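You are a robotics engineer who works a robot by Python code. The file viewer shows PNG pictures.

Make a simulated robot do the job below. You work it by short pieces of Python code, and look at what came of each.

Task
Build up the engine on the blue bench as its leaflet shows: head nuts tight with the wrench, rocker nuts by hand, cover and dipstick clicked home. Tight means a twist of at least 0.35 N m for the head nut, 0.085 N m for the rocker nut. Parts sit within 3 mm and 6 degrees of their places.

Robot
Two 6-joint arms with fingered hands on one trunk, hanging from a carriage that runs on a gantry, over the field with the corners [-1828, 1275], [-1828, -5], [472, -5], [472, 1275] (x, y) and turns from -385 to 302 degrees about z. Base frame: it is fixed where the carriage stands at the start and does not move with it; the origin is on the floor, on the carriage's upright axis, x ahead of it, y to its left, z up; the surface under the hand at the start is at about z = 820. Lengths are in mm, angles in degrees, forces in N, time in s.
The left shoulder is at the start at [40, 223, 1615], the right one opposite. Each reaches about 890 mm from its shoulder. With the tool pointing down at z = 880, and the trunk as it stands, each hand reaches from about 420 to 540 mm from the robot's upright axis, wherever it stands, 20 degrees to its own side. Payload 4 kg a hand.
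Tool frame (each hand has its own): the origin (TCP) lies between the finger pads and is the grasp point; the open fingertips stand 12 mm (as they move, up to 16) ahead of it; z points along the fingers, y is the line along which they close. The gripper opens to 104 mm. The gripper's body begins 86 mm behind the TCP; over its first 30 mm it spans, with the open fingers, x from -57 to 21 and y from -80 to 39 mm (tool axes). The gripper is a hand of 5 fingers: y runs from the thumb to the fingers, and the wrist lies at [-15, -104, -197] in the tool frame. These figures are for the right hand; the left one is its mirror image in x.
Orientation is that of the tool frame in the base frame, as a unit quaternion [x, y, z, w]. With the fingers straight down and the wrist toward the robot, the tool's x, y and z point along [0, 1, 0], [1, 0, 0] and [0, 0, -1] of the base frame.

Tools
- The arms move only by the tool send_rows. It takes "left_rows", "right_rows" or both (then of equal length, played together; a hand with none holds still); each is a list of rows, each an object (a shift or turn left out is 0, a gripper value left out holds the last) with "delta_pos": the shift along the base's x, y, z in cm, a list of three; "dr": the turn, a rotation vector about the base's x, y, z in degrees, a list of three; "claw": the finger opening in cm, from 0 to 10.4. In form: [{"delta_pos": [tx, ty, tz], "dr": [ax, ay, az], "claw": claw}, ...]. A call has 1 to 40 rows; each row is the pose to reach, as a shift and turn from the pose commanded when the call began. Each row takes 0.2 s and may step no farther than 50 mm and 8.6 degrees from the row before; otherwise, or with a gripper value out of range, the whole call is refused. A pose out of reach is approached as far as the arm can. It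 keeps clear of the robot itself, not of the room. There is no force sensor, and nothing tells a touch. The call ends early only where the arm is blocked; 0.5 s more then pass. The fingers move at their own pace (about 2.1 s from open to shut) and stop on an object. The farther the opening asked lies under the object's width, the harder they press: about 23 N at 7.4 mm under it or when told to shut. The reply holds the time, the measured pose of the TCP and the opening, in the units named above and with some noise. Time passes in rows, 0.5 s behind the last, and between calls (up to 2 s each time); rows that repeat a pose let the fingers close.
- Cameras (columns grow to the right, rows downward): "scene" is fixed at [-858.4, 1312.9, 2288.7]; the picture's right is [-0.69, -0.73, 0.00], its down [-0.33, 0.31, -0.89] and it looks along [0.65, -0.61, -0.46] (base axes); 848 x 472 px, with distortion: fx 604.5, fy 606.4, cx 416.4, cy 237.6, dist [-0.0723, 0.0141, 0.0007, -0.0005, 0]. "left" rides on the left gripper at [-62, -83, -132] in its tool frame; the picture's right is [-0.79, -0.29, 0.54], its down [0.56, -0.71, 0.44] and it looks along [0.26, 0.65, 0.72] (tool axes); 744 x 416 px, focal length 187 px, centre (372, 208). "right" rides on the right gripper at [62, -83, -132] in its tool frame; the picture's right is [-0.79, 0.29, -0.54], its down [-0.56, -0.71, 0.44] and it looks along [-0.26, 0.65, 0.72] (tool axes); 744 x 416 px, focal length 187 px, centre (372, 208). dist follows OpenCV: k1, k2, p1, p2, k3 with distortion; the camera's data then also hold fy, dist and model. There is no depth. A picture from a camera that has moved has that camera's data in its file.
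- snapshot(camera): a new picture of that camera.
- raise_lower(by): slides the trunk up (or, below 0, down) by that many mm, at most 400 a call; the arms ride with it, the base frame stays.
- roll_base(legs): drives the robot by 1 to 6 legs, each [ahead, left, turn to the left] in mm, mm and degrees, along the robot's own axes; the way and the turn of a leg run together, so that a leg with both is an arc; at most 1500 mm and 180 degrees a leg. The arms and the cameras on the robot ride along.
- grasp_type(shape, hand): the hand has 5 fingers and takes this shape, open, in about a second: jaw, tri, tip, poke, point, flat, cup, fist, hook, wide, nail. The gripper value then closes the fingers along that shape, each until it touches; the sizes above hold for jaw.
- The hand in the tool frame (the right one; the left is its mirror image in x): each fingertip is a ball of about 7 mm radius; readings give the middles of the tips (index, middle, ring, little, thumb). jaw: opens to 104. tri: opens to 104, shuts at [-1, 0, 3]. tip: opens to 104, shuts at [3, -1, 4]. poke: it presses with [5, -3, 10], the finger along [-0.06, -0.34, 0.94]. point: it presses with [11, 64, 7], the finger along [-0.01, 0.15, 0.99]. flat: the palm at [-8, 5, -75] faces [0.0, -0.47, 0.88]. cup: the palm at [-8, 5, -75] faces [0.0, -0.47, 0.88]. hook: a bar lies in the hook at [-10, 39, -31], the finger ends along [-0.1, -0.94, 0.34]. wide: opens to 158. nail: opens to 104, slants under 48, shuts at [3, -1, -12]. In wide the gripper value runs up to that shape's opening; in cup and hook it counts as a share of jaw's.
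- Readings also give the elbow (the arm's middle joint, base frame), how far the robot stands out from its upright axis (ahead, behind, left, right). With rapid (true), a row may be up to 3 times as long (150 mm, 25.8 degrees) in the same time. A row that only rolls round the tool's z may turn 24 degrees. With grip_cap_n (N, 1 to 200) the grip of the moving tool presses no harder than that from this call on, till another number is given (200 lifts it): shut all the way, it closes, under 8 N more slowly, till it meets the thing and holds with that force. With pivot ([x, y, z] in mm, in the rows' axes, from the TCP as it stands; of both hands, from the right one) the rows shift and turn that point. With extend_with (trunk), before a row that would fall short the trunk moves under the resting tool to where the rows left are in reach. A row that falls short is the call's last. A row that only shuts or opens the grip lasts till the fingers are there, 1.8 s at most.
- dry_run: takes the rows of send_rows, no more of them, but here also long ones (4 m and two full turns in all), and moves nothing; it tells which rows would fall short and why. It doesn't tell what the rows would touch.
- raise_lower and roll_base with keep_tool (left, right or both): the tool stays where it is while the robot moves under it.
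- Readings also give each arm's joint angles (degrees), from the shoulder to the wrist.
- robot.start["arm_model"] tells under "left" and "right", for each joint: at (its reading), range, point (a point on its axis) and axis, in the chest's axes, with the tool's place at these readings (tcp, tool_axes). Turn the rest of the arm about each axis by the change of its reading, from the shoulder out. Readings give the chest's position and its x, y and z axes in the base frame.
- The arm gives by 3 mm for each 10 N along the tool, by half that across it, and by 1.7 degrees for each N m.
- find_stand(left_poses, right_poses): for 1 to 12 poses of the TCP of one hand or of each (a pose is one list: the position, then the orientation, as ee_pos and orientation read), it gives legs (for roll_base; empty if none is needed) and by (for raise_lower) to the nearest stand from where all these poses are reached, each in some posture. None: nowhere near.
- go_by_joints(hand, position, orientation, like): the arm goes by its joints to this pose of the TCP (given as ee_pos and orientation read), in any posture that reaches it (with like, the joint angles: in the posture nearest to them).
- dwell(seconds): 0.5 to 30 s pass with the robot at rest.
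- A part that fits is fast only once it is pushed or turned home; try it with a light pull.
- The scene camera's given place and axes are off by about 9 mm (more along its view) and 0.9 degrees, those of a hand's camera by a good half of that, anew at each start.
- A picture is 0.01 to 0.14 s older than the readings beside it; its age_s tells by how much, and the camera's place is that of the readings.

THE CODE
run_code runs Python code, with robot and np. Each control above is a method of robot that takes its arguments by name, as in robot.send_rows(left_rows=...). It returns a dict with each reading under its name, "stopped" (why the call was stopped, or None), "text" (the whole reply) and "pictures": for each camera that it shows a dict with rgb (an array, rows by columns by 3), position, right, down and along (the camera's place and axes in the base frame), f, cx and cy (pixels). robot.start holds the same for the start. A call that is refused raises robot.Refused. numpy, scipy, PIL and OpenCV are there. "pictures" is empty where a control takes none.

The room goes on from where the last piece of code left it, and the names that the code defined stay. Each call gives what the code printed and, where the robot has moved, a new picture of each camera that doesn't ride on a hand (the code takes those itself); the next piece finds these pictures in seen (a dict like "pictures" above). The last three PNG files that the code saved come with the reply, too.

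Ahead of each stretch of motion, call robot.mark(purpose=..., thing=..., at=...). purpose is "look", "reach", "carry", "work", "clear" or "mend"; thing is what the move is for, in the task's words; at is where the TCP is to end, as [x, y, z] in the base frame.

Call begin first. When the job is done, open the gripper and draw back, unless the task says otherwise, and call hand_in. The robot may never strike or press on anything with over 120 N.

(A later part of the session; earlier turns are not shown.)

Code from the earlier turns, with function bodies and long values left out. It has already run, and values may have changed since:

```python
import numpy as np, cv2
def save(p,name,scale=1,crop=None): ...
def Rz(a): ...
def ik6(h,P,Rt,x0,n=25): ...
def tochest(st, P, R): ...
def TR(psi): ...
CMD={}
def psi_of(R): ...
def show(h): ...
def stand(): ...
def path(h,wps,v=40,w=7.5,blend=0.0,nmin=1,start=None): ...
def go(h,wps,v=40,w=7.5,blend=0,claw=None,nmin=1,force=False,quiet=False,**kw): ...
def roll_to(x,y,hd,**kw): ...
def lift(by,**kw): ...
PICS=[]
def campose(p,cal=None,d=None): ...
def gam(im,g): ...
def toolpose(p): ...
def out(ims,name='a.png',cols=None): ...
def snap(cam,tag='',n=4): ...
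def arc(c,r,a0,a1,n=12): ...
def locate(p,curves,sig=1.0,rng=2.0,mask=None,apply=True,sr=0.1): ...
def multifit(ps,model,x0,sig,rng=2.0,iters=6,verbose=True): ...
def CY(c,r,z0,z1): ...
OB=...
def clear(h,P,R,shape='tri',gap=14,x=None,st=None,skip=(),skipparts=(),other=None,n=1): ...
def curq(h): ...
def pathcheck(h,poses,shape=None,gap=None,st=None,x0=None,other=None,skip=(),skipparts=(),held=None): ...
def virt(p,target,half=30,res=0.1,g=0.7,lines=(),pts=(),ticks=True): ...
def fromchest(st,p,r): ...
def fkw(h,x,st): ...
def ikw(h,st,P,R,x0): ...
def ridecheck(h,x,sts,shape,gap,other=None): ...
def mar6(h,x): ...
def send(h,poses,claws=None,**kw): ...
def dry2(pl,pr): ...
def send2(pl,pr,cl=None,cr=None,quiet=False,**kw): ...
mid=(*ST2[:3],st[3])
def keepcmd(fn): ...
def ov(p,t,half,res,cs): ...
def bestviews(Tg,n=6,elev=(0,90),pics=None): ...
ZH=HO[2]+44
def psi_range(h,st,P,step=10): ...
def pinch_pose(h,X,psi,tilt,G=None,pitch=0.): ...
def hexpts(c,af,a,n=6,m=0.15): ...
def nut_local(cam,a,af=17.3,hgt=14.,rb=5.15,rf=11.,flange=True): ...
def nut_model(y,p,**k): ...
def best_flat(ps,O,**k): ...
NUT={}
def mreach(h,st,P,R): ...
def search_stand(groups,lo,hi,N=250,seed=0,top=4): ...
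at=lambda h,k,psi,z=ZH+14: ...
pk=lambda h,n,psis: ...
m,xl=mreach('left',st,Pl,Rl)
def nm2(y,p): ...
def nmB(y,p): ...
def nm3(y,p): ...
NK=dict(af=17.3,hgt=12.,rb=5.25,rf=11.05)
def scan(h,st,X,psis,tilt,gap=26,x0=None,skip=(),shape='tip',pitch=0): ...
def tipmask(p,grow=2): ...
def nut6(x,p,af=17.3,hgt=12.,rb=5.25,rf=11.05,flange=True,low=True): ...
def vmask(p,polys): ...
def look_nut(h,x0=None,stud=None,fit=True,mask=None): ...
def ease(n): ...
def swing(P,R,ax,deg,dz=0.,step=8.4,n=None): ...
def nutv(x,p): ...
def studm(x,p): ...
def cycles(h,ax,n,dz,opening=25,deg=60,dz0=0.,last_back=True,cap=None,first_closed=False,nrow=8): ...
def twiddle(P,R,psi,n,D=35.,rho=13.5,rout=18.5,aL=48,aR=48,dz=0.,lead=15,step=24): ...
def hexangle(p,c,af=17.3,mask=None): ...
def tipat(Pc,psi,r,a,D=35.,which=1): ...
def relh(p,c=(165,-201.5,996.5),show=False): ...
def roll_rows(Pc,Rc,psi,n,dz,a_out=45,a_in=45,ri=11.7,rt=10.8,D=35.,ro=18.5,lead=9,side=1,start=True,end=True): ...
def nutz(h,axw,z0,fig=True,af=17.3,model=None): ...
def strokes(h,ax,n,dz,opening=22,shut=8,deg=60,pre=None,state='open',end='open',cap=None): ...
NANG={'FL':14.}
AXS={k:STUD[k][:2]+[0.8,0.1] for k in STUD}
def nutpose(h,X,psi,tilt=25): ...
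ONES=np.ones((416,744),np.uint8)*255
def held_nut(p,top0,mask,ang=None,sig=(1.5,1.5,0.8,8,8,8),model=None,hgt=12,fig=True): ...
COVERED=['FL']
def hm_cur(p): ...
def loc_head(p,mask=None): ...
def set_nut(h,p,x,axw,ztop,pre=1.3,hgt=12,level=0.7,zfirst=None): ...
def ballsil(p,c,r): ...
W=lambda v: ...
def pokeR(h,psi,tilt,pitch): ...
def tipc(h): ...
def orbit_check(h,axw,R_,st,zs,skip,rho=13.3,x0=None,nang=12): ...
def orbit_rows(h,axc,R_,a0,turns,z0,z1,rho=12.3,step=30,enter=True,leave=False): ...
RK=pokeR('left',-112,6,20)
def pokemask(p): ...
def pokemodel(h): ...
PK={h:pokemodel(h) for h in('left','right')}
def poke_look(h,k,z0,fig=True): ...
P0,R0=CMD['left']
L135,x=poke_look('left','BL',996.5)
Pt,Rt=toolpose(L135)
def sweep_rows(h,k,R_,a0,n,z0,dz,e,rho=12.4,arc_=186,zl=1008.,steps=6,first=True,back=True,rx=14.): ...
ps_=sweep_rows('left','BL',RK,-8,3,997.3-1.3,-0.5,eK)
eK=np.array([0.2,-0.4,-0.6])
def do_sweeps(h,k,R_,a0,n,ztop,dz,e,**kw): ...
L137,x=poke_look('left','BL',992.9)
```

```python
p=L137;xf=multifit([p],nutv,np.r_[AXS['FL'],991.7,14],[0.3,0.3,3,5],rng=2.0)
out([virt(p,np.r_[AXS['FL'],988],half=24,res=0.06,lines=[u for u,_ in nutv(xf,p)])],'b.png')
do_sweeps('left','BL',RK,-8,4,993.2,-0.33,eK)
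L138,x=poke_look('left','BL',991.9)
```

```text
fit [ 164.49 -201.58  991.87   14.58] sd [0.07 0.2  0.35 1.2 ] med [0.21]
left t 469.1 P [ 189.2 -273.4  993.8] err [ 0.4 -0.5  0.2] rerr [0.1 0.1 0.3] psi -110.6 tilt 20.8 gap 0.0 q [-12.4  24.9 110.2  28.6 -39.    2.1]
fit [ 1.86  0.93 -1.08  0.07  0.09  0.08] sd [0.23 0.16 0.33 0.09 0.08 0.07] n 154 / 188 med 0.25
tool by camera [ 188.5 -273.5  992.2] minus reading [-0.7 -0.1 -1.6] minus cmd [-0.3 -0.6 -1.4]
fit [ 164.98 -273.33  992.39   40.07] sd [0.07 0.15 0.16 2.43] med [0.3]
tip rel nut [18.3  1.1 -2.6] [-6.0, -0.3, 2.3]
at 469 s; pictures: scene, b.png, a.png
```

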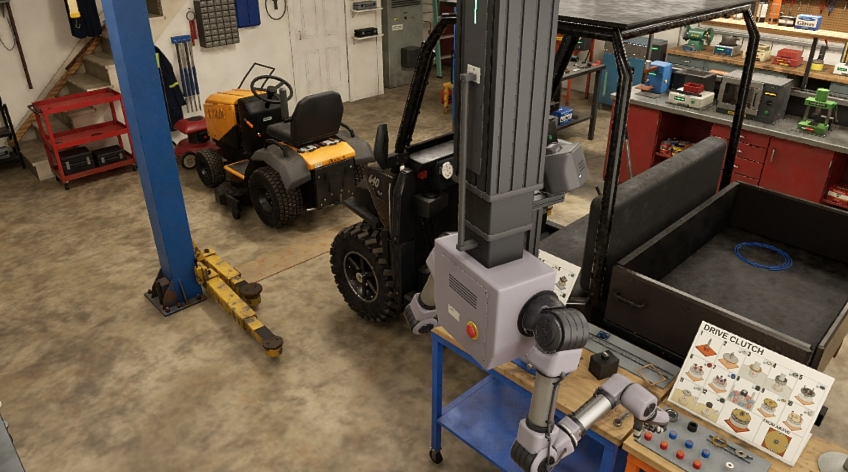

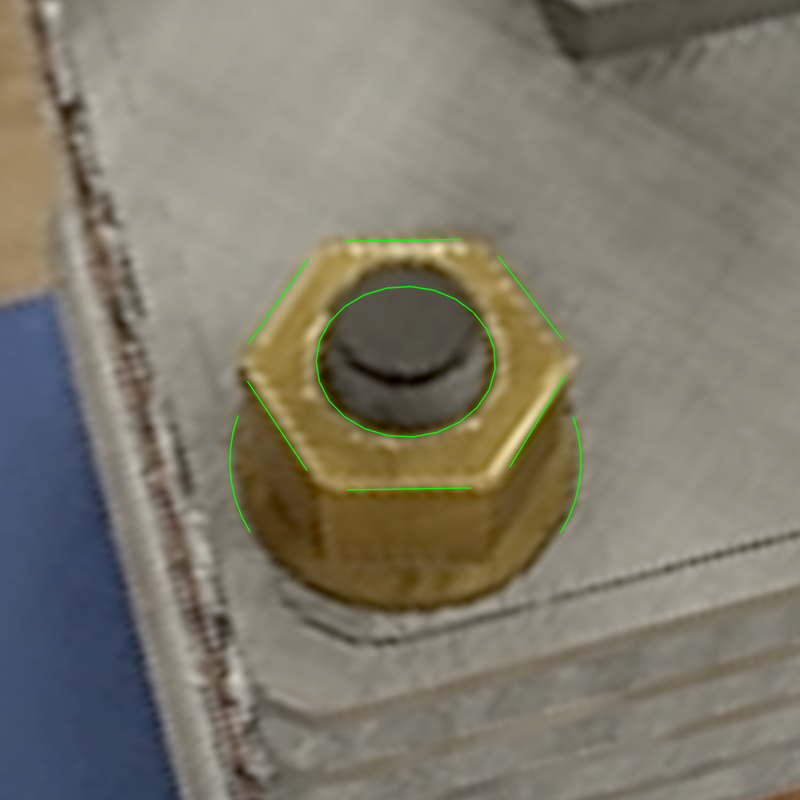

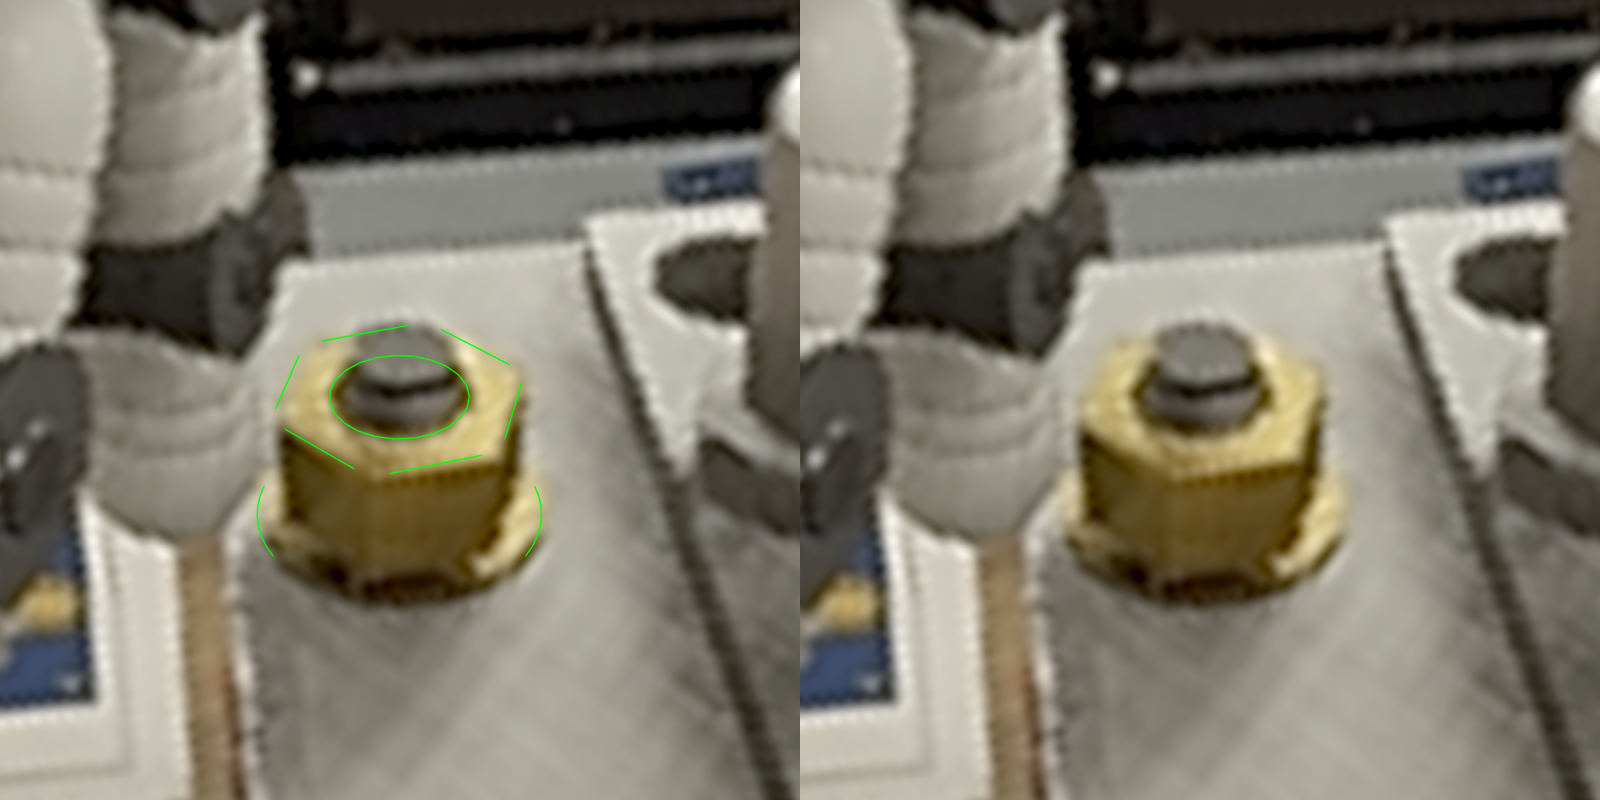

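```python
do_sweeps('left','BL',RK,-8,2,992.8,-0.3,eK)
L139,x=poke_look('left','BL',991.9)
```

```text
left t 474.5 P [ 187.1 -274.   993.3] err [-1.7 -1.1 -0.6] rerr [ 0.2 -0.1  0.1] psi -110.8 tilt 20.7 gap 0.0 q [-12.3  25.1 110.2  29.  -39.2   1.9]
fit [ 0.64  0.92 -0.42  0.02  0.12  0.11] sd [0.23 0.16 0.32 0.08 0.08 0.07] n 147 / 189 med 0.28
tool by camera [ 188.7 -273.4  993. ] minus reading [ 1.6  0.6 -0.3] minus cmd [-0.2 -0.6 -0.8]
fit [ 164.85 -273.3   992.13   51.75] sd [0.07 0.15 0.16 2.43] med [0.27]
tip rel nut [18.6  1.2 -1.5] [-6.0, -0.3, 2.3]
at 474 s; pictures: scene, a.png
```

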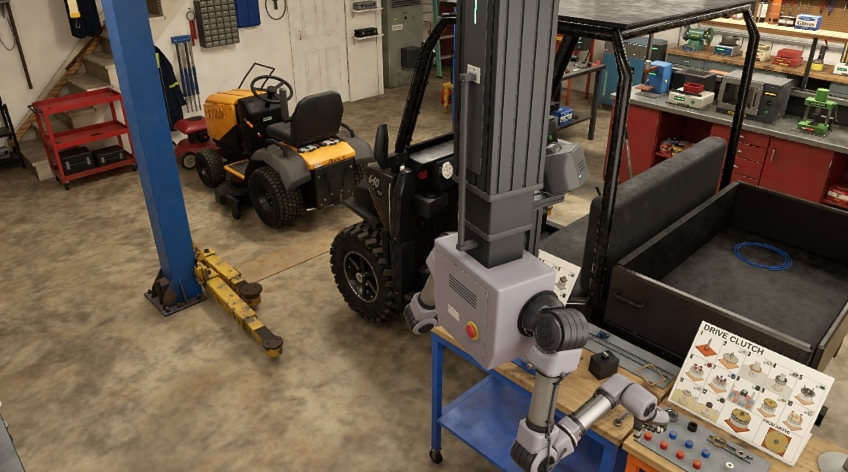

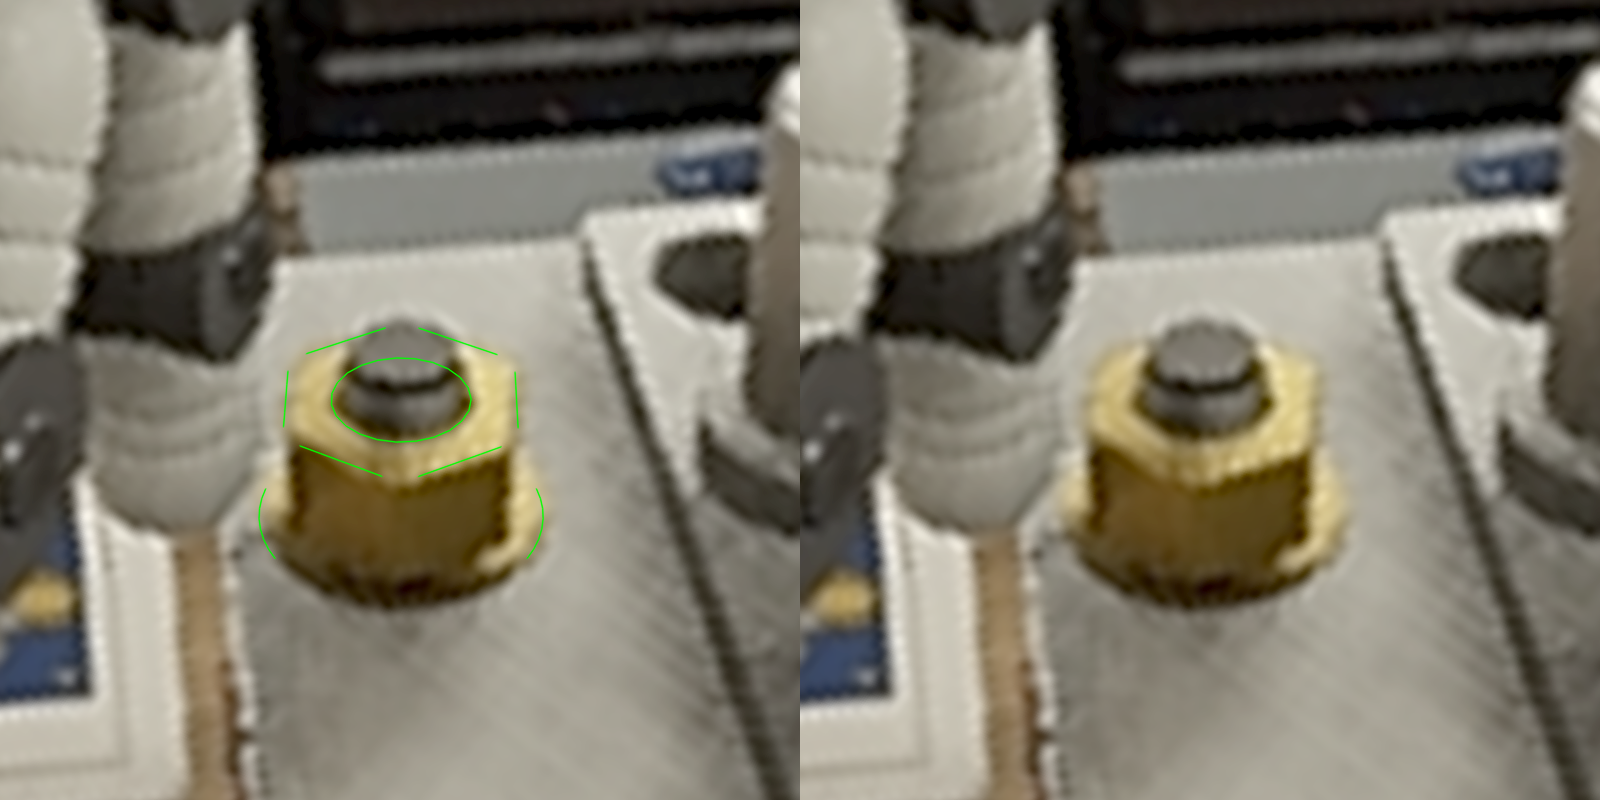

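```python
NANG['BL']=51.8;COVERED.append('BL');OB['nutBL']=CY(AXS['BL'],11,ZH,996.3)
SR=(470,330,-66,1480)
def rep(h,st,name,poses,shape='tip',gap=24,skip=()):
    m,x=mreach(h,st,*poses[0]);w=(999,);wm=99
    for P,R in poses:
        x,e=ik6(h,*tochest(st,P,R),x,40);wm=min(wm,mar6(h,x) if e<0.5 else -e)
        c=clear(h,P,R,shape,gap,x=x,st=st,skip=skip);w=min(w,c)
    print(name,'m %.0f'%wm,np.round(x),w)
for psi in (-26,-86,-146): rep('right',SR,'A%d'%psi,[nutpose('right',NUT['nutA'][:3]+[0,0,12],psi)],skip=('nutA','tray','table'))
for psi in (-45,-105,-165): rep('right',SR,'C%d'%psi,[nutpose('right',NUT['nutC'][:3]+[0,0,12],psi)],skip=('nutC','tray','table'))
for k,rng_ in (('FR',(-70,-135)),('FR',(-90,-150)),('BR',(-55,-117))):
    rep('right',SR,k+str(rng_),[nutpose('right',np.r_[AXS[k],997.5],a) for a in np.linspace(*rng_,7)],gap=20,skip=('stud'+k,'head'))
for k,a0,arc_ in (('FR',36,186),('BR',-40,125)):
    for psi in (-68,-80):
        R_=pokeR('right',psi,6,20)
        rep('right',SR,'poke '+k+str(psi),sweep_rows('right',k,R_,a0,1,990.5,0,np.zeros(3),arc_=arc_),shape=PK['right'],skip=('stud'+k,'head'))
```

```text
A-26 m 17 [ 16.   5.  60.  44. -63. -36.] (25.6, 'holder', 'thumb')
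A-86 m 4 [ -2.  -7.  74. -10. -34.  45.] (-4.2, 'rods', 'palm')
A-146 m -6 [  5. -17.  54. -65. -56. 137.] (21.1, 'holder', 'index')
C-45 m -12 [ 49.  20.   2.  69. -47. -62.] (-1.5, 'nutBL', 'wrist')
C-105 m 21 [ 10.   9.  56.  -7. -30.  66.] (9.2, 'rk1', 'thumb')
C-165 m 11 [ 24.  -1.  33. -47. -58. 147.] (7.1, 'rk1', 'ring')
FR(-70, -135) m -72 [-66.  92. 103. -11. -43. 172.] (11.9, 'valveR', 'index')
FR(-90, -150) m -110 [-66. 101. 109.   3. -55. 172.] (15.8, 'plat', 'indextip')
BR(-55, -117) m 35 [-30.  58.  92.  19. -33. 102.] (4.3, 'valveR', 'thumb')
poke FR-68 m -202 [-66.  99. 102. 106.  49.  -6.] (10.6, 'valveR', 'index')
poke FR-80 m -107 [-63.  81.  84. -91. -31. 172.] (11.6, 'valveR', 'index')
poke BR-68 m -28 [-28.  71.  81. 150. -10. -73.] (-0.6, 'plat', 'indextip')
poke BR-80 m -31 [-30.  54.  85.  12.  -4.  55.] (-0.6, 'plat', 'indextip')
at 474 s; pictures: none, as the robot has not moved
```

```python
import time
def seqm(h,st,poses,shape=None,gap=22,skip=()):
    m,x=mreach(h,st,*poses[0]);wm=m
    if m<-3: return m,x
    for P,R in poses[1:]:
        x,e=ik6(h,*tochest(st,P,R),x,25);wm=min(wm,min(mar6(h,x),-x[4]-12,(x[2]-20)/2) if e<0.5 else -min(e,100)/5)
    if shape is not None and wm>0:
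        wm=min(wm,clear(h,P,R,shape,gap,x=x,st=st,skip=skip,skipparts=('index','indextip','thumb','thumbtip'))[0]/1.5)
    return wm,x
def pk(k,psi,tilt,pitch,h='right'):
    R_=pokeR(h,psi,tilt,pitch);return [(np.r_[AXS[k],993]-R_@tipc(h),R_)]
GR={'A':[(('A',a),[nutpose('right',NUT['nutA'][:3]+[0,0,12],a)],('nutA','tray','table')) for a in (-26,-86,-146)],
 'C':[(('C',a),[nutpose('right',NUT['nutC'][:3]+[0,0,12],a)],('nutC','tray','table')) for a in (-105,-45,-165)],
 'FR':[(('FR',a),[nutpose('right',np.r_[AXS['FR'],997.5],b) for b in (a,a-30,a-60)],('studFR','head')) for a in (-60,-85,-110)],
 'BR':[(('BR',a),[nutpose('right',np.r_[AXS['BR'],997.5],b) for b in (a,a-30,a-60)],('studBR','head')) for a in (-54,)],
 'pF':[(('pF',a),pk('FR',a,8,5),('studFR','head')) for a in (-70,-100,-130)],
 'pB':[(('pB',a),pk('BR',a,8,5),('studBR','head')) for a in (-70,-95)]}
def evalst(h,st,GR,floor=-99):
    ms=[];ch=[]
    for k,alts in GR.items():
        b=(-99,None)
        for name,poses,skip in alts:
            m,x=seqm(h,st,poses,'tip',22,skip)
            if m>b[0]: b=(m,name)
            if m>15: break
        ms.append(b[0]);ch.append(b[1])
        if b[0]<floor: return b[0],ms,ch
    return min(ms),ms,ch
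def ssearch(h,GR,lo,hi,T=50,seed=0,init=()):
    rng=np.random.default_rng(seed);lo=np.array(lo,float);hi=np.array(hi,float);res=[];t0=time.time();i=0
    while time.time()-t0<T:
        if i<len(init): st=np.array(init[i],float)
        elif time.time()-t0>T*0.35 and res: st=np.clip(sorted(res,key=lambda r:-r[0])[rng.integers(min(3,len(res)))][1]+rng.normal(size=4)*(hi-lo)*0.06,lo,hi)
        else: st=rng.uniform(lo,hi)
        i+=1;floor=max([r[0] for r in res]+[-25])-6
        m,ms,ch=evalst(h,tuple(st),GR,floor)
        if len(ms)==len(GR): res.append((m,st,ms,ch))
    res.sort(key=lambda r:-r[0]);print(i,'tries')
    for r in res[:4]: print(round(r[0],1),r[1].round(0),np.round(r[2]),r[3])
    return res
res=ssearch('right',GR,(300,180,-110,1400),(470,420,-40,1620),T=60,init=[SR,(440,330,-66,1520)])
```

```text
Traceback (most recent call last):
  File "code257", line 41, in <module>
    res=ssearch('right',GR,(300,180,-110,1400),(470,420,-40,1620),T=60,init=[SR,(440,330,-66,1520)])
  File "code257", line 36, in ssearch
    m,ms,ch=evalst(h,tuple(st),GR,floor)
            ~~~~~~^^^^^^^^^^^^^^^^^^^^^^
  File "code257", line 23, in evalst
    m,x=seqm(h,st,poses,'tip',22,skip)
        ~~~~^^^^^^^^^^^^^^^^^^^^^^^^^^
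  File "code257", line 8, in seqm
    wm=min(wm,clear(h,P,R,shape,gap,x=x,st=st,skip=skip,skipparts=('index','indextip','thumb','thumbtip'))[0]/1.5)
                      ^
UnboundLocalError: cannot access local variable 'P' where it is not associated with a value
at 474 s; pictures: none, as the robot has not moved
```

```python
def seqm(h,st,poses,shape=None,gap=22,skip=()):
    P,R=poses[0];m,x=mreach(h,st,P,R);wm=m
    if m<-3: return m,x
    for P,R in poses[1:]:
        x,e=ik6(h,*tochest(st,P,R),x,25);wm=min(wm,min(mar6(h,x),-x[4]-12,(x[2]-20)/2) if e<0.5 else -min(e,100)/5)
    if shape is not None and wm>0:
        wm=min(wm,clear(h,P,R,shape,gap,x=x,st=st,skip=skip,skipparts=('index','indextip','thumb','thumbtip','middle','ring','little'))[0]/1.5)
    return wm,x
res=ssearch('right',GR,(300,180,-110,1400),(470,420,-40,1620),T=60,init=[SR,(440,330,-66,1520)])
```

```text
504 tries
13.3 [ 409.  339.  -63. 1492.] [14. 14. 17. 13. 19. 19.] [('A', -26), ('C', -105), ('FR', -110), ('BR', -54), ('pF', -100), ('pB', -95)]
13.1 [ 427.  327.  -65. 1491.] [13. 16. 14. 13. 16. 17.] [('A', -26), ('C', -105), ('FR', -110), ('BR', -54), ('pF', -100), ('pB', -95)]
13.0 [ 430.  326.  -66. 1498.] [13. 14. 15. 16. 16. 18.] [('A', -26), ('C', -105), ('FR', -110), ('BR', -54), ('pF', -100), ('pB', -95)]
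12.9 [ 446.  326.  -67. 1498.] [13. 13. 15. 19. 15. 16.] [('A', -26), ('C', -105), ('FR', -110), ('BR', -54), ('pF', -100), ('pB', -70)]
at 474 s; pictures: none, as the robot has not moved
```

```python
SR=(425,328,-65,1494)
for k,a0,arc_,psis in (('FR',None,186,(-90,-105,-120)),('BR',-40,125,(-70,-80,-95))):
    for psi in psis:
        for tilt,pitch in ((6,0),(6,8),(14,8)):
            R_=pokeR('right',psi,tilt,pitch)
            rep('right',SR,'poke %s %d %d %d'%(k,psi,tilt,pitch),sweep_rows('right',k,R_,psi+100 if a0 is None else a0,1,990.5,0,np.zeros(3),arc_=arc_),shape=PK['right'],skip=('stud'+k,'head'))
# transit
st0=stand();xr=curq('right')
Ppk=np.array([300,-150,1100.]);Rpk=TR(-100)
xl=ikw('left',st0,Ppk,Rpk,curq('left'));print(xl.round(0),tochest(st0,Ppk,Rpk)[0])
mid=(SR[0],SR[1],SR[2],st0[3])
print(ridecheck('left',xl,[st0,mid,SR],'tip',30),ridecheck('right',xr,[st0,mid,SR],'tip',30))
print(fkw('left',xl,SR)[0],fkw('right',xr,SR)[0])
```

```text
poke FR -90 6 0 m -49 [-66.  95.  95. -44. -23. 163.] (6.6, 'valveR', 'index')
poke FR -90 6 8 m 10 [-48.  60. 100. -21. -23. 102.] (8.9, 'valveR', 'index')
poke FR -90 14 8 m -84 [-51.  69.  90. -63. -11. 159.] (11.6, 'valveR', 'index')
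poke FR -105 6 0 m 16 [-40.  57. 108.   4. -43.  86.] (10.5, 'valveR', 'index')
poke FR -105 6 8 m 18 [-41.  51. 106. -12. -40.  94.] (11.8, 'valveR', 'index')
poke FR -105 14 8 m 13 [-45.  55. 102. -20. -30. 112.] (14.2, 'plat', 'indextip')
poke FR -120 6 0 m 25 [-33.  48. 109.   2. -58.  90.] (12.6, 'plug', 'thumb')
poke FR -120 6 8 m 26 [-33.  42. 107. -12. -56.  93.] (12.5, 'plug', 'thumb')
poke FR -120 14 8 m 21 [-38.  46. 106. -15. -47. 106.] (13.8, 'plat', 'indextip')
poke BR -70 6 0 m 42 [-18.  58.  91.  60. -35.   6.] (-0.6, 'plat', 'indextip')
poke BR -70 6 8 m 36 [-24.  58.  92.  56. -22.  11.] (-0.6, 'plat', 'indextip')
poke BR -70 14 8 m 39 [-22.  61.  88.  83. -22.  -7.] (-0.5, 'plat', 'indextip')
poke BR -80 6 0 m 40 [-20.  55.  93.  44. -35.  26.] (-0.6, 'plat', 'indextip')
poke BR -80 6 8 m 35 [-25.  54.  93.  32. -24.  37.] (-0.6, 'plat', 'indextip')
poke BR -80 14 8 m 35 [-25.  57.  91.  51. -19.  27.] (-0.6, 'plat', 'indextip')
poke BR -95 6 0 m 40 [-20.  51.  95.  26. -41.  50.] (-0.6, 'plat', 'indextip')
poke BR -95 6 8 m 37 [-24.  49.  95.  10. -33.  61.] (-1.9, 'valveR', 'thumb')
poke BR -95 14 8 m 35 [-26.  51.  92.  16. -24.  64.] (-0.5, 'plat', 'indextip')
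Traceback (most recent call last):
  File "code259", line 10, in <module>
    xl=ikw('left',st0,Ppk,Rpk,curq('left'));print(xl.round(0),tochest(st0,Ppk,Rpk)[0])
  File "code59", line 36, in ikw
    p,r=tochest(st,P,R);x,e=ik6(h,p,r,x0,60);assert e<0.5,('ik',e);return x
                                                    ^^^^^
AssertionError: ('ik', np.float64(97.21527278810393))
at 474 s; pictures: none, as the robot has not moved
```

```python
P0,R0=CMD['left'];Ppk=P0+[25,40,60];Rpk=RK
pl=path('left',[(P0+[8,3,20],R0),(Ppk,Rpk)],v=30,blend=6)
c=pathcheck('left',pl,PK['left'],skip=('head',));print(c);xl=c['x']
mid=(SR[0],SR[1],SR[2],st0[3])
print(ridecheck('left',xl,[st0,mid,SR],'tip',10),ridecheck('right',xr,[st0,mid,SR],'tip',34))
print(fkw('left',xl,SR)[0],fkw('right',xr,SR)[0],fkw('right',xr,mid)[0])
# the leg is an arc: check along it
def arcstands(a,b,n=12):
    x0,y0,h0=a[:3];d=Rz(-h0)[:2,:2]@np.array([b[0]-x0,b[1]-y0]);th=np.radians(b[2]-h0)
    Vm=lambda t:np.array([[np.sin(t),-(1-np.cos(t))],[1-np.cos(t),np.sin(t)]])/t if abs(t)>1e-6 else np.eye(2)
    d=np.linalg.solve(Vm(th),d);return [tuple(np.r_[np.array([x0,y0])+Rz(h0)[:2,:2]@Vm(th*s)@d*s,h0+np.degrees(th*s),a[3]]) for s in np.linspace(0,1,n)]
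ar=arcstands(st0,SR);print(np.array(ar).round(0)[::2])
print(ridecheck('right',xr,ar,'tip',34),ridecheck('left',xl,ar,'tip',10))
```

```text
{'margin': 20.9, 'clear': (7.2, 'nutBL', 'indextip', 0), 'jump': 9, 'n': 4, 'x': array([-24.8,  41.4, 123.1,  23.2, -35. ,  23.4])}
(60.1, 'nutFL', 'thumbtip') (36.6, 'head', 'index')
[ 934.7   85.3 1096.2] [ 341.6 -130.  1026.2] [ 341.6 -130.   983.9]
[[ -29.  277. -104. 1452.]
 [  54.  263.  -97. 1452.]
 [ 139.  259.  -90. 1452.]
 [ 223.  266.  -83. 1452.]
 [ 306.  283.  -76. 1452.]
 [ 386.  311.  -69. 1452.]]
(2.4, 'nutFL', 'index') (60.1, 'nutFL', 'thumbtip')
at 474 s; pictures: none, as the robot has not moved
```

```python
Pc_,Rc_=nutpose('right',np.r_[NUT['nutC'][:2]+[-10,40],1100],-106)
Pr,Rr=fromchest(st0,*tochest(mid,Pc_,Rc_));print(Pr,psi_of(Rr))
pr=path('right',[(Pr,Rr)],v=38)
c=pathcheck('right',pr,'tip',30);print(c);xr=c['x']
print(ridecheck('right',xr,ar+[SR],'tip',30),dry2(pl+[pl[-1]]*(len(pr)-len(pl)),pr))
Pg,Rg=nutpose('right',NUT['nutC'][:3]+[0,0,12+18],-106)
print(pathcheck('right',path('right',[(Pg+[0,0,40],Rg),(Pg,Rg)],start=fkw('right',xr,SR)),'tip',28,st=SR,x0=xr,skip=('nutC',)))
```

```text
[-477.2 -127.1 1099.7] -158.01678819549488
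{'margin': 17.2, 'clear': (168.7, 'table', 'indextip', 0), 'jump': 8, 'n': 11, 'x': array([  5.7,  10.7, 119.1,  -3.7, -88.8,  63.4])}
(47.4, 'rstudR', 'thumbtip') (True, ['every row is in reach'])
{'margin': 16.9, 'clear': (17.3, 'rk1', 'thumbtip', 8), 'jump': 11, 'n': 9, 'x': array([ 10.8,   5.4,  56.3, -15.4, -31.7,  73.4])}
at 474 s; pictures: scene
```

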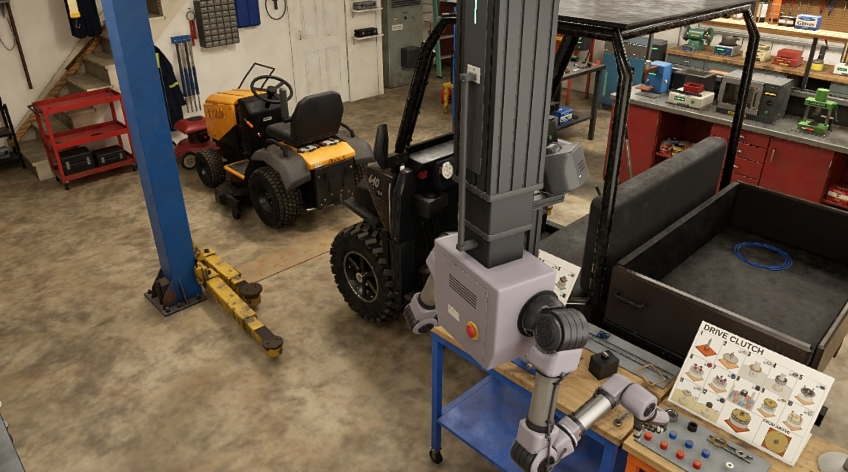

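```python
print(evalst('right',mid,GR))
robot.mark(purpose='reach',thing='head nut',at=[float(v) for v in NUT['nutC'][:3]+[0,0,12]])
send2(pl,pr,cl=None,cr=28)
keepcmd(lambda:(roll_to(*SR[:3]),lift(SR[3]-stand()[3])))
show('left');show('right')
R24=snap('right');save(R24,'a.png',2)
```

```text
(np.float64(-7.963711280004344), [np.float64(12.838994894582163), np.float64(17.393124607393535), np.float64(-7.963711280004344), np.float64(4.860144014374509), np.float64(27.577459694969676), np.float64(16.497028053310867)], [('A', -26), ('C', -105), ('FR', -110), ('BR', -54), ('pF', -130), ('pB', -95)])
left t 477.2 P [ 212.6 -233.1 1054.2] err [-1.2 -0.2  0.3] rerr [ 0.2 -0.2  0.2] psi -110.7 tilt 20.6 gap 0.0 q [-24.5  41.  123.1  23.2 -35.7  23.1]
right t 477.2 P [-478.  -126.3 1098.1] err [-0.8  0.8 -1.6] rerr [0.2 0.2 0.1] psi -157.9 tilt 24.8 gap 28.8 q [  5.5  10.6 119.2  -3.8 -88.8  63.3]
stand [ 425.7  326.3  -65.1 1452. ]
stand [ 426.9  326.5  -65.1 1493.7]
left t 481.3 P [ 935.5   83.  1096.3] err [-0.8  0.1  0.4] rerr [0.3 0.  0.1] psi -71.9 tilt 20.6 gap 0.0 q [-24.5  41.  123.2  23.2 -35.7  23.2]
right t 481.3 P [ 331.3 -266.4 1140.5] err [-1.   2.6 -1.2] rerr [0.1 0.1 0.3] psi -118.8 tilt 24.8 gap 28.8 q [  5.4  10.6 119.3  -3.8 -88.8  63.2]
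at 481 s; pictures: scene, a.png
```

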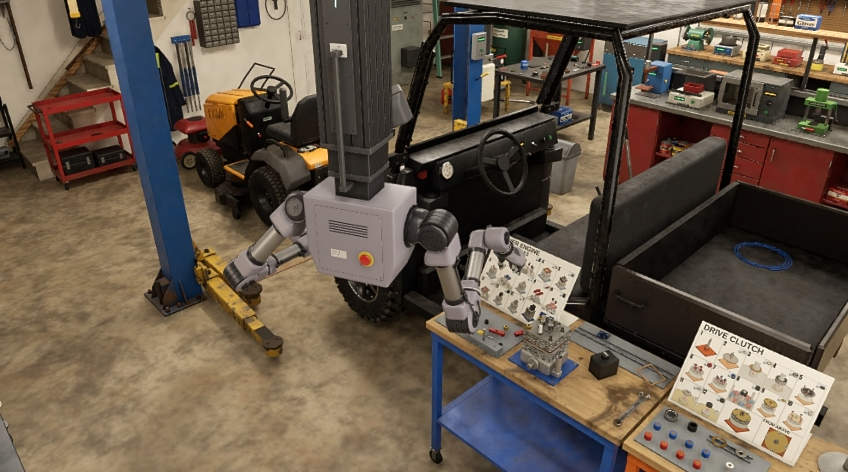

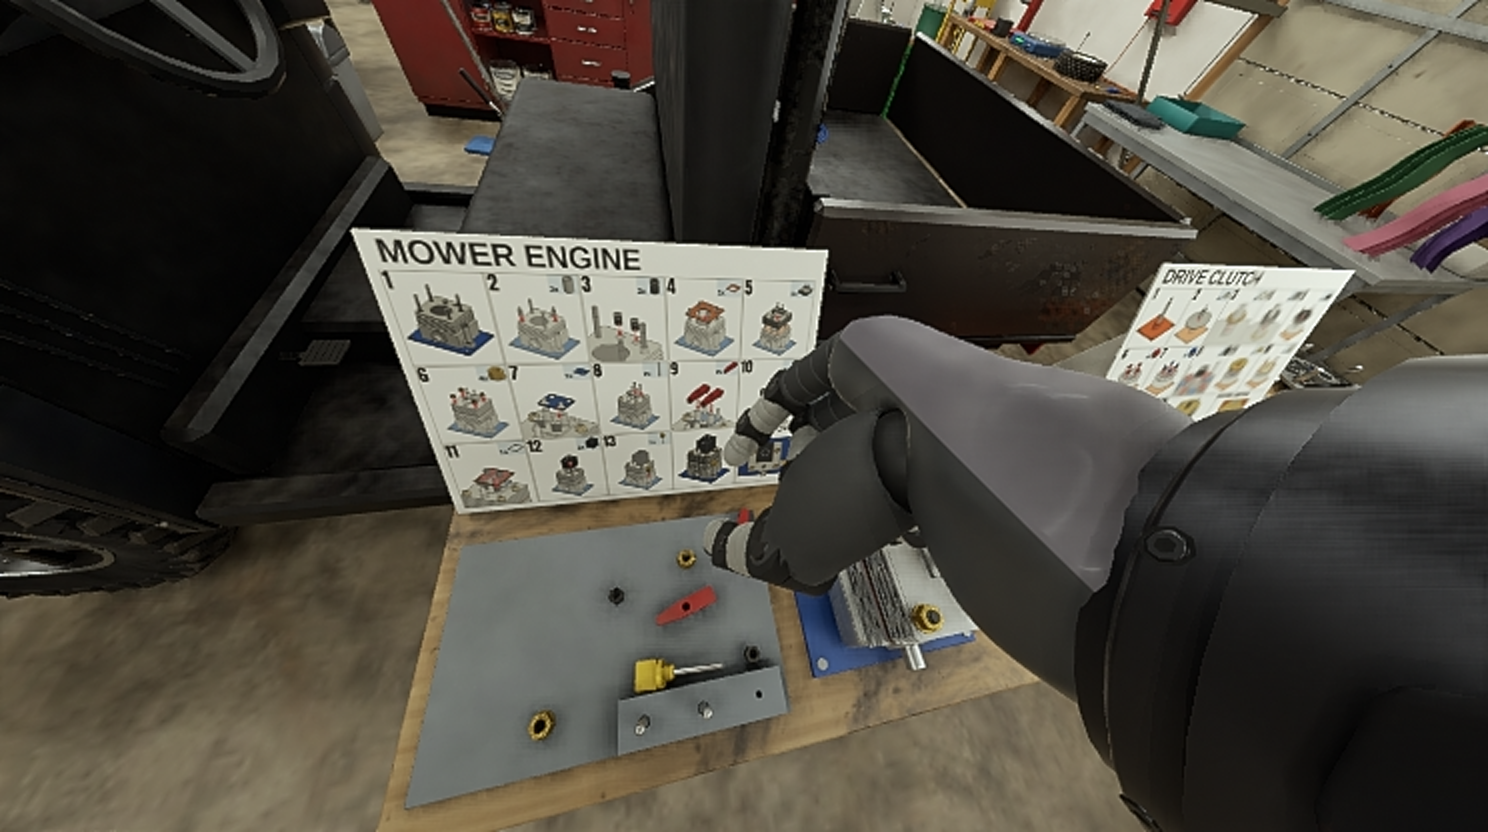

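```python
Pg,Rg=nutpose('right',NUT['nutC'][:3]+[0,0,12],-107)
ps_=path('right',[(Pg+[0,0,60],Rg),(Pg+[0,0,18],Rg)],v=40,blend=10)
c=pathcheck('right',ps_,'tip',28,skip=('nutC',));print(c,clear('right',Pg,Rg,'tip',24,x=c['x'],st=stand(),skip=('nutC','tray','table'),n=5))
assert c['margin']>3 and c['clear'][0]>8
send('right',ps_);show('right')
R25=snap('right');p=R25;p['mask']=None
y=NUT['nutC']
yC=multifit([p],lambda y,p:nut_model(y,p,flange=False,**NK),y,[3,3,0.05,5],rng=2.5)
out([ov(p,y[:3]+[0,0,7],32,0.08,nut_model(yC,p,**NK))],'c.png');save(p,'a.png',2)
```

```text
{'margin': 16.7, 'clear': (17.5, 'rk1', 'thumbtip', 8), 'jump': 10, 'n': 9, 'x': array([ 10.5,   5.2,  56.6, -16.6, -32. ,  75.1])} [(9.4, 'rk1', 'thumb'), (11.8, 'rk2', 'little'), (54.0, 'leaf', 'index'), (55.3, 'blk1', 'thumbtip'), (55.6, 'blk2', 'little')]
right t 483.5 P [ 340.  -304.5  853. ] err [-1.3  3.  -1.2] rerr [-0.   0.5  0.4] psi -119.5 tilt 24.5 gap 28.8 q [ 10.2   5.2  57.  -16.8 -32.2  74.7]
fit [ 345.21 -307.33  824.5    14.4 ] sd [0.08 0.1  0.05 1.84] med [0.16]
at 484 s; pictures: scene, c.png, a.png
```

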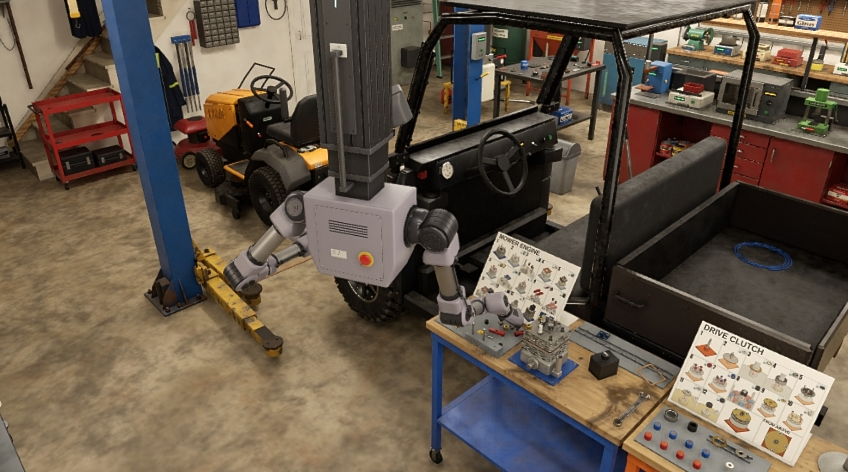

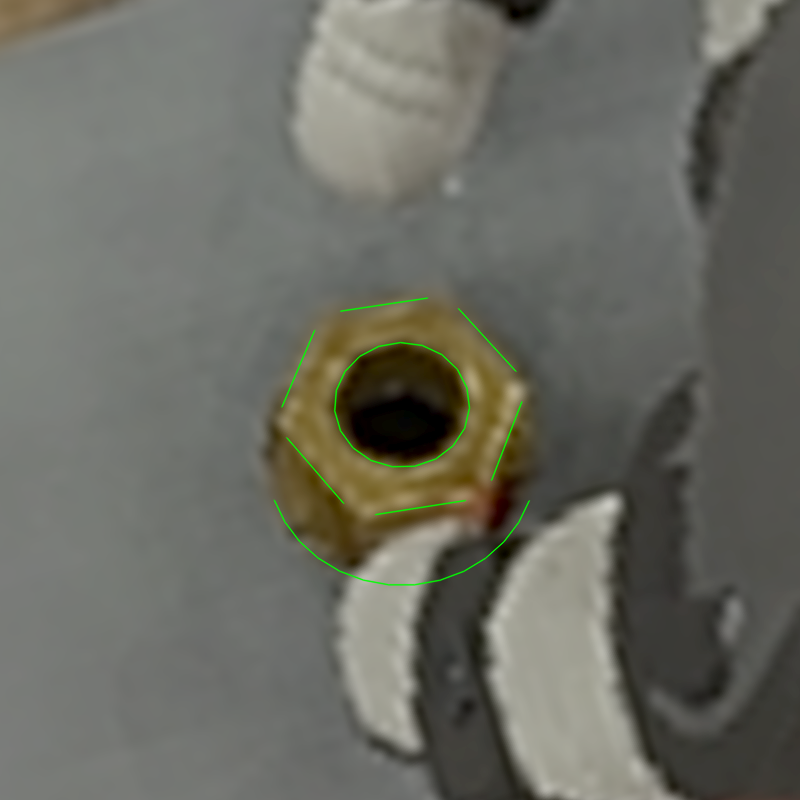

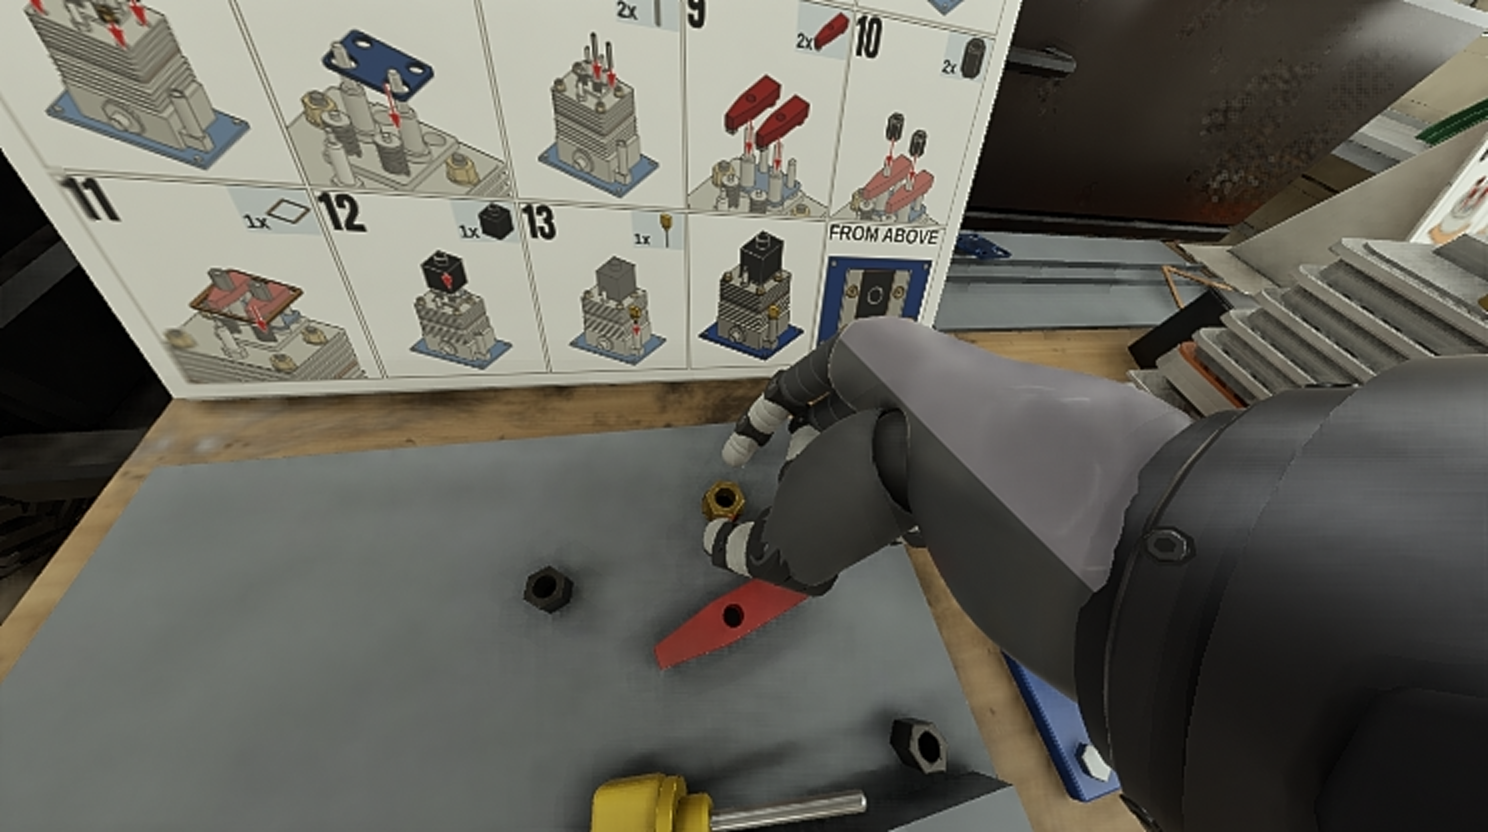

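```python
BK=dict(af=14.,hgt=17.,rb=4.3)
def blkm(y,p):
    O=np.array([y[0],y[1],y[2]]);return [(arc(O,y[5],0,360,20),0)]+[(c,0) for c in hexpts(O,y[4],y[3])]
BLK={}
ims=[]
for k,c in (('blk1',[422.9,-280.6,841]),('blk2',[284.6,-202,841])):
    ids=[b[1] for b in bestviews(np.array(c,float),12) if b[1]<100][:5];pp=[PICS[i] for i in ids]
    for q in pp: q['mask']=None
    a=hexangle(pp[0],np.array(c,float),14)
    y=multifit(pp,blkm,np.r_[c,a,14,4.3],[2,2,2,8,0.7,0.4],rng=1.5);BLK[k]=y;print(ids)
    ims+=[gam(ov(q,y[:3]-[0,0,6],18,0.12,blkm(y,q)),0.7) for q in pp]
RKH={}
for k,c in (('rk1',[349.5,-257.4,839.4]),('rk2',[276,-327.4,839.4])):
    ids=[b[1] for b in bestviews(np.array(c,float),12) if b[1]<100][:5];pp=[PICS[i] for i in ids]
    for q in pp: q['mask']=None
    y=multifit(pp,lambda y,p:[(arc(y[:3],y[3],0,360,24),0)],np.r_[c,4.3],[2,2,2,0.4],rng=1.5);RKH[k]=y;print(ids)
    ims+=[ov(q,y[:3]-[0,0,6],36,0.24,[(arc(y[:3],y[3],0,360,24),0)]) for q in pp]
out(ims,'a.png',5)
```

```text
fit [ 422.89 -280.62  840.88   52.39   13.99    4.31] sd [0.03 0.05 0.1  0.82 0.05 0.03] med [0.2  0.11 0.32 0.09 0.3 ]
[20, 19, 11, 8, 10]
fit [ 284.5  -201.24  840.96   22.12   14.23    4.27] sd [0.05 0.03 0.06 0.72 0.05 0.03] med [0.11 0.34 0.39 0.4  0.35]
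[8, 10, 16, 17, 15]
fit [ 349.43 -257.18  839.21    4.35] sd [0.04 0.05 0.09 0.03] med [0.3  0.21 0.42 0.2  0.12]
[12, 11, 13, 8, 10]
fit [ 275.97 -327.35  839.4     4.36] sd [0.06 0.05 0.15 0.02] med [0.33 0.11 0.29 0.09 0.11]
[12, 11, 13, 7, 8]
at 484 s; pictures: a.png
```

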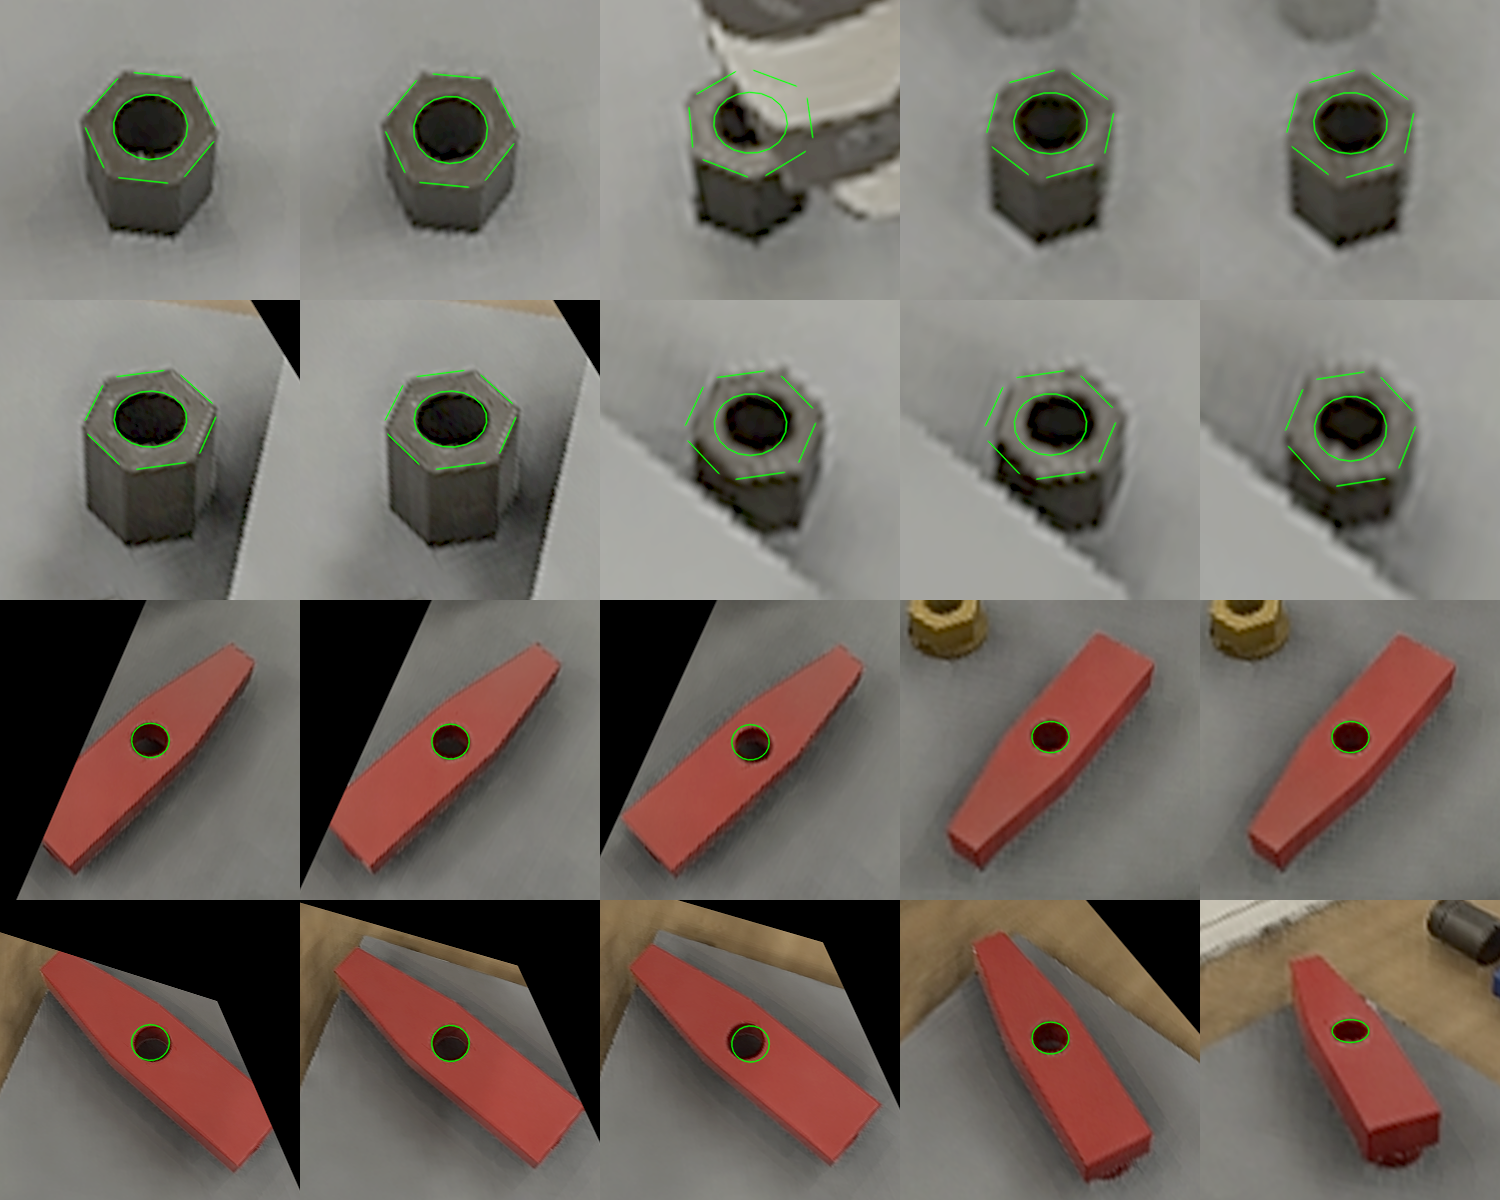

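```python
def tray_marks(p,names):
    cs=[]
    for k in names:
        if k in BLK: cs+=blkm(BLK[k],p)
        elif k in RKH: cs+=[(arc(RKH[k][:3],RKH[k][3],0,360,24),0)]
        else: cs+=nut_model(NUT[k],p,flange=False,**NK)
    return cs
def preshift(p,d):
    p['d']=p['d']+np.r_[d,0,0,0];P_,R_=campose(p);p['position']=P_
p=R25;preshift(p,[-0.9,-2.2,0])
Pt,Rt=locate(p,tray_marks(p,['nutC','blk1','blk2','rk1']),sig=1.5,rng=2.0,mask=ONES,sr=0.2)
out([ov(p,c,16,0.08,tray_marks(p,['nutC','blk1','blk2','rk1'])) for c in (NUT['nutC'][:3]+[0,0,9],BLK['blk1'][:3],BLK['blk2'][:3],RKH['rk1'][:3])],'b.png')
G0=np.array([-3.8,0.2,1.3])
e=Pt-p['cmd'][0];Pg,Rg=nutpose('right',NUT['nutC'][:3]+[0,0,12],-107)
go('right',[(Pg-e,Rg)],v=10,claw=24)
R26=snap('right');p=R26;preshift(p,e-(p['meas'][0]-p['cmd'][0]))
Pt,Rt=locate(p,tray_marks(p,['nutC','blk1','blk2','rk1']),sig=1.5,rng=2.0,mask=ONES,sr=0.2)
print('top in tool',Rt.T@(NUT['nutC'][:3]+[0,0,12]-Pt),p['tips'][[0,4]])
out([virt(p,NUT['nutC'][:3]+[0,0,7],half=32,res=0.08,lines=[u for u,_ in tray_marks(p,['nutC'])]+[(ballsil(p,Pt+Rt@t,7),(255,0,0)) for t in p['tips'][[0,4]]])],'c.png')
```

```text
fit [ 0.77  0.01  2.79  0.25  0.06 -0.34] sd [0.43 0.38 0.13 0.12 0.13 0.03] n 187 / 192 med 0.19
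tool by camera [ 340.  -306.5  853.6] minus reading [ 0.  -2.   0.6] minus cmd [-1.3  1.  -0.6]
right t 484.6 P [ 341.7 -306.1  835.6] err [-0.5  2.3 -1.1] rerr [-0.1  0.3  0.4] psi -119.6 tilt 24.7 gap 24.0 q [ 12.2   5.   50.3 -19.7 -27.7  77.7]
fit [ 1.33  0.47  1.33 -0.16  0.12 -0.31] sd [0.39 0.42 0.11 0.15 0.13 0.03] n 167 / 192 med 0.2
tool by camera [ 341.  -307.7  837.7] minus reading [-0.7 -1.6  2.1] minus cmd [-1.2  0.7  1. ]
top in tool [2.9 0.1 2.6] [[  7.1  15.1   2.7]
 [ -0.5 -18.4   1.9]]
at 485 s; pictures: scene, b.png, c.png
```

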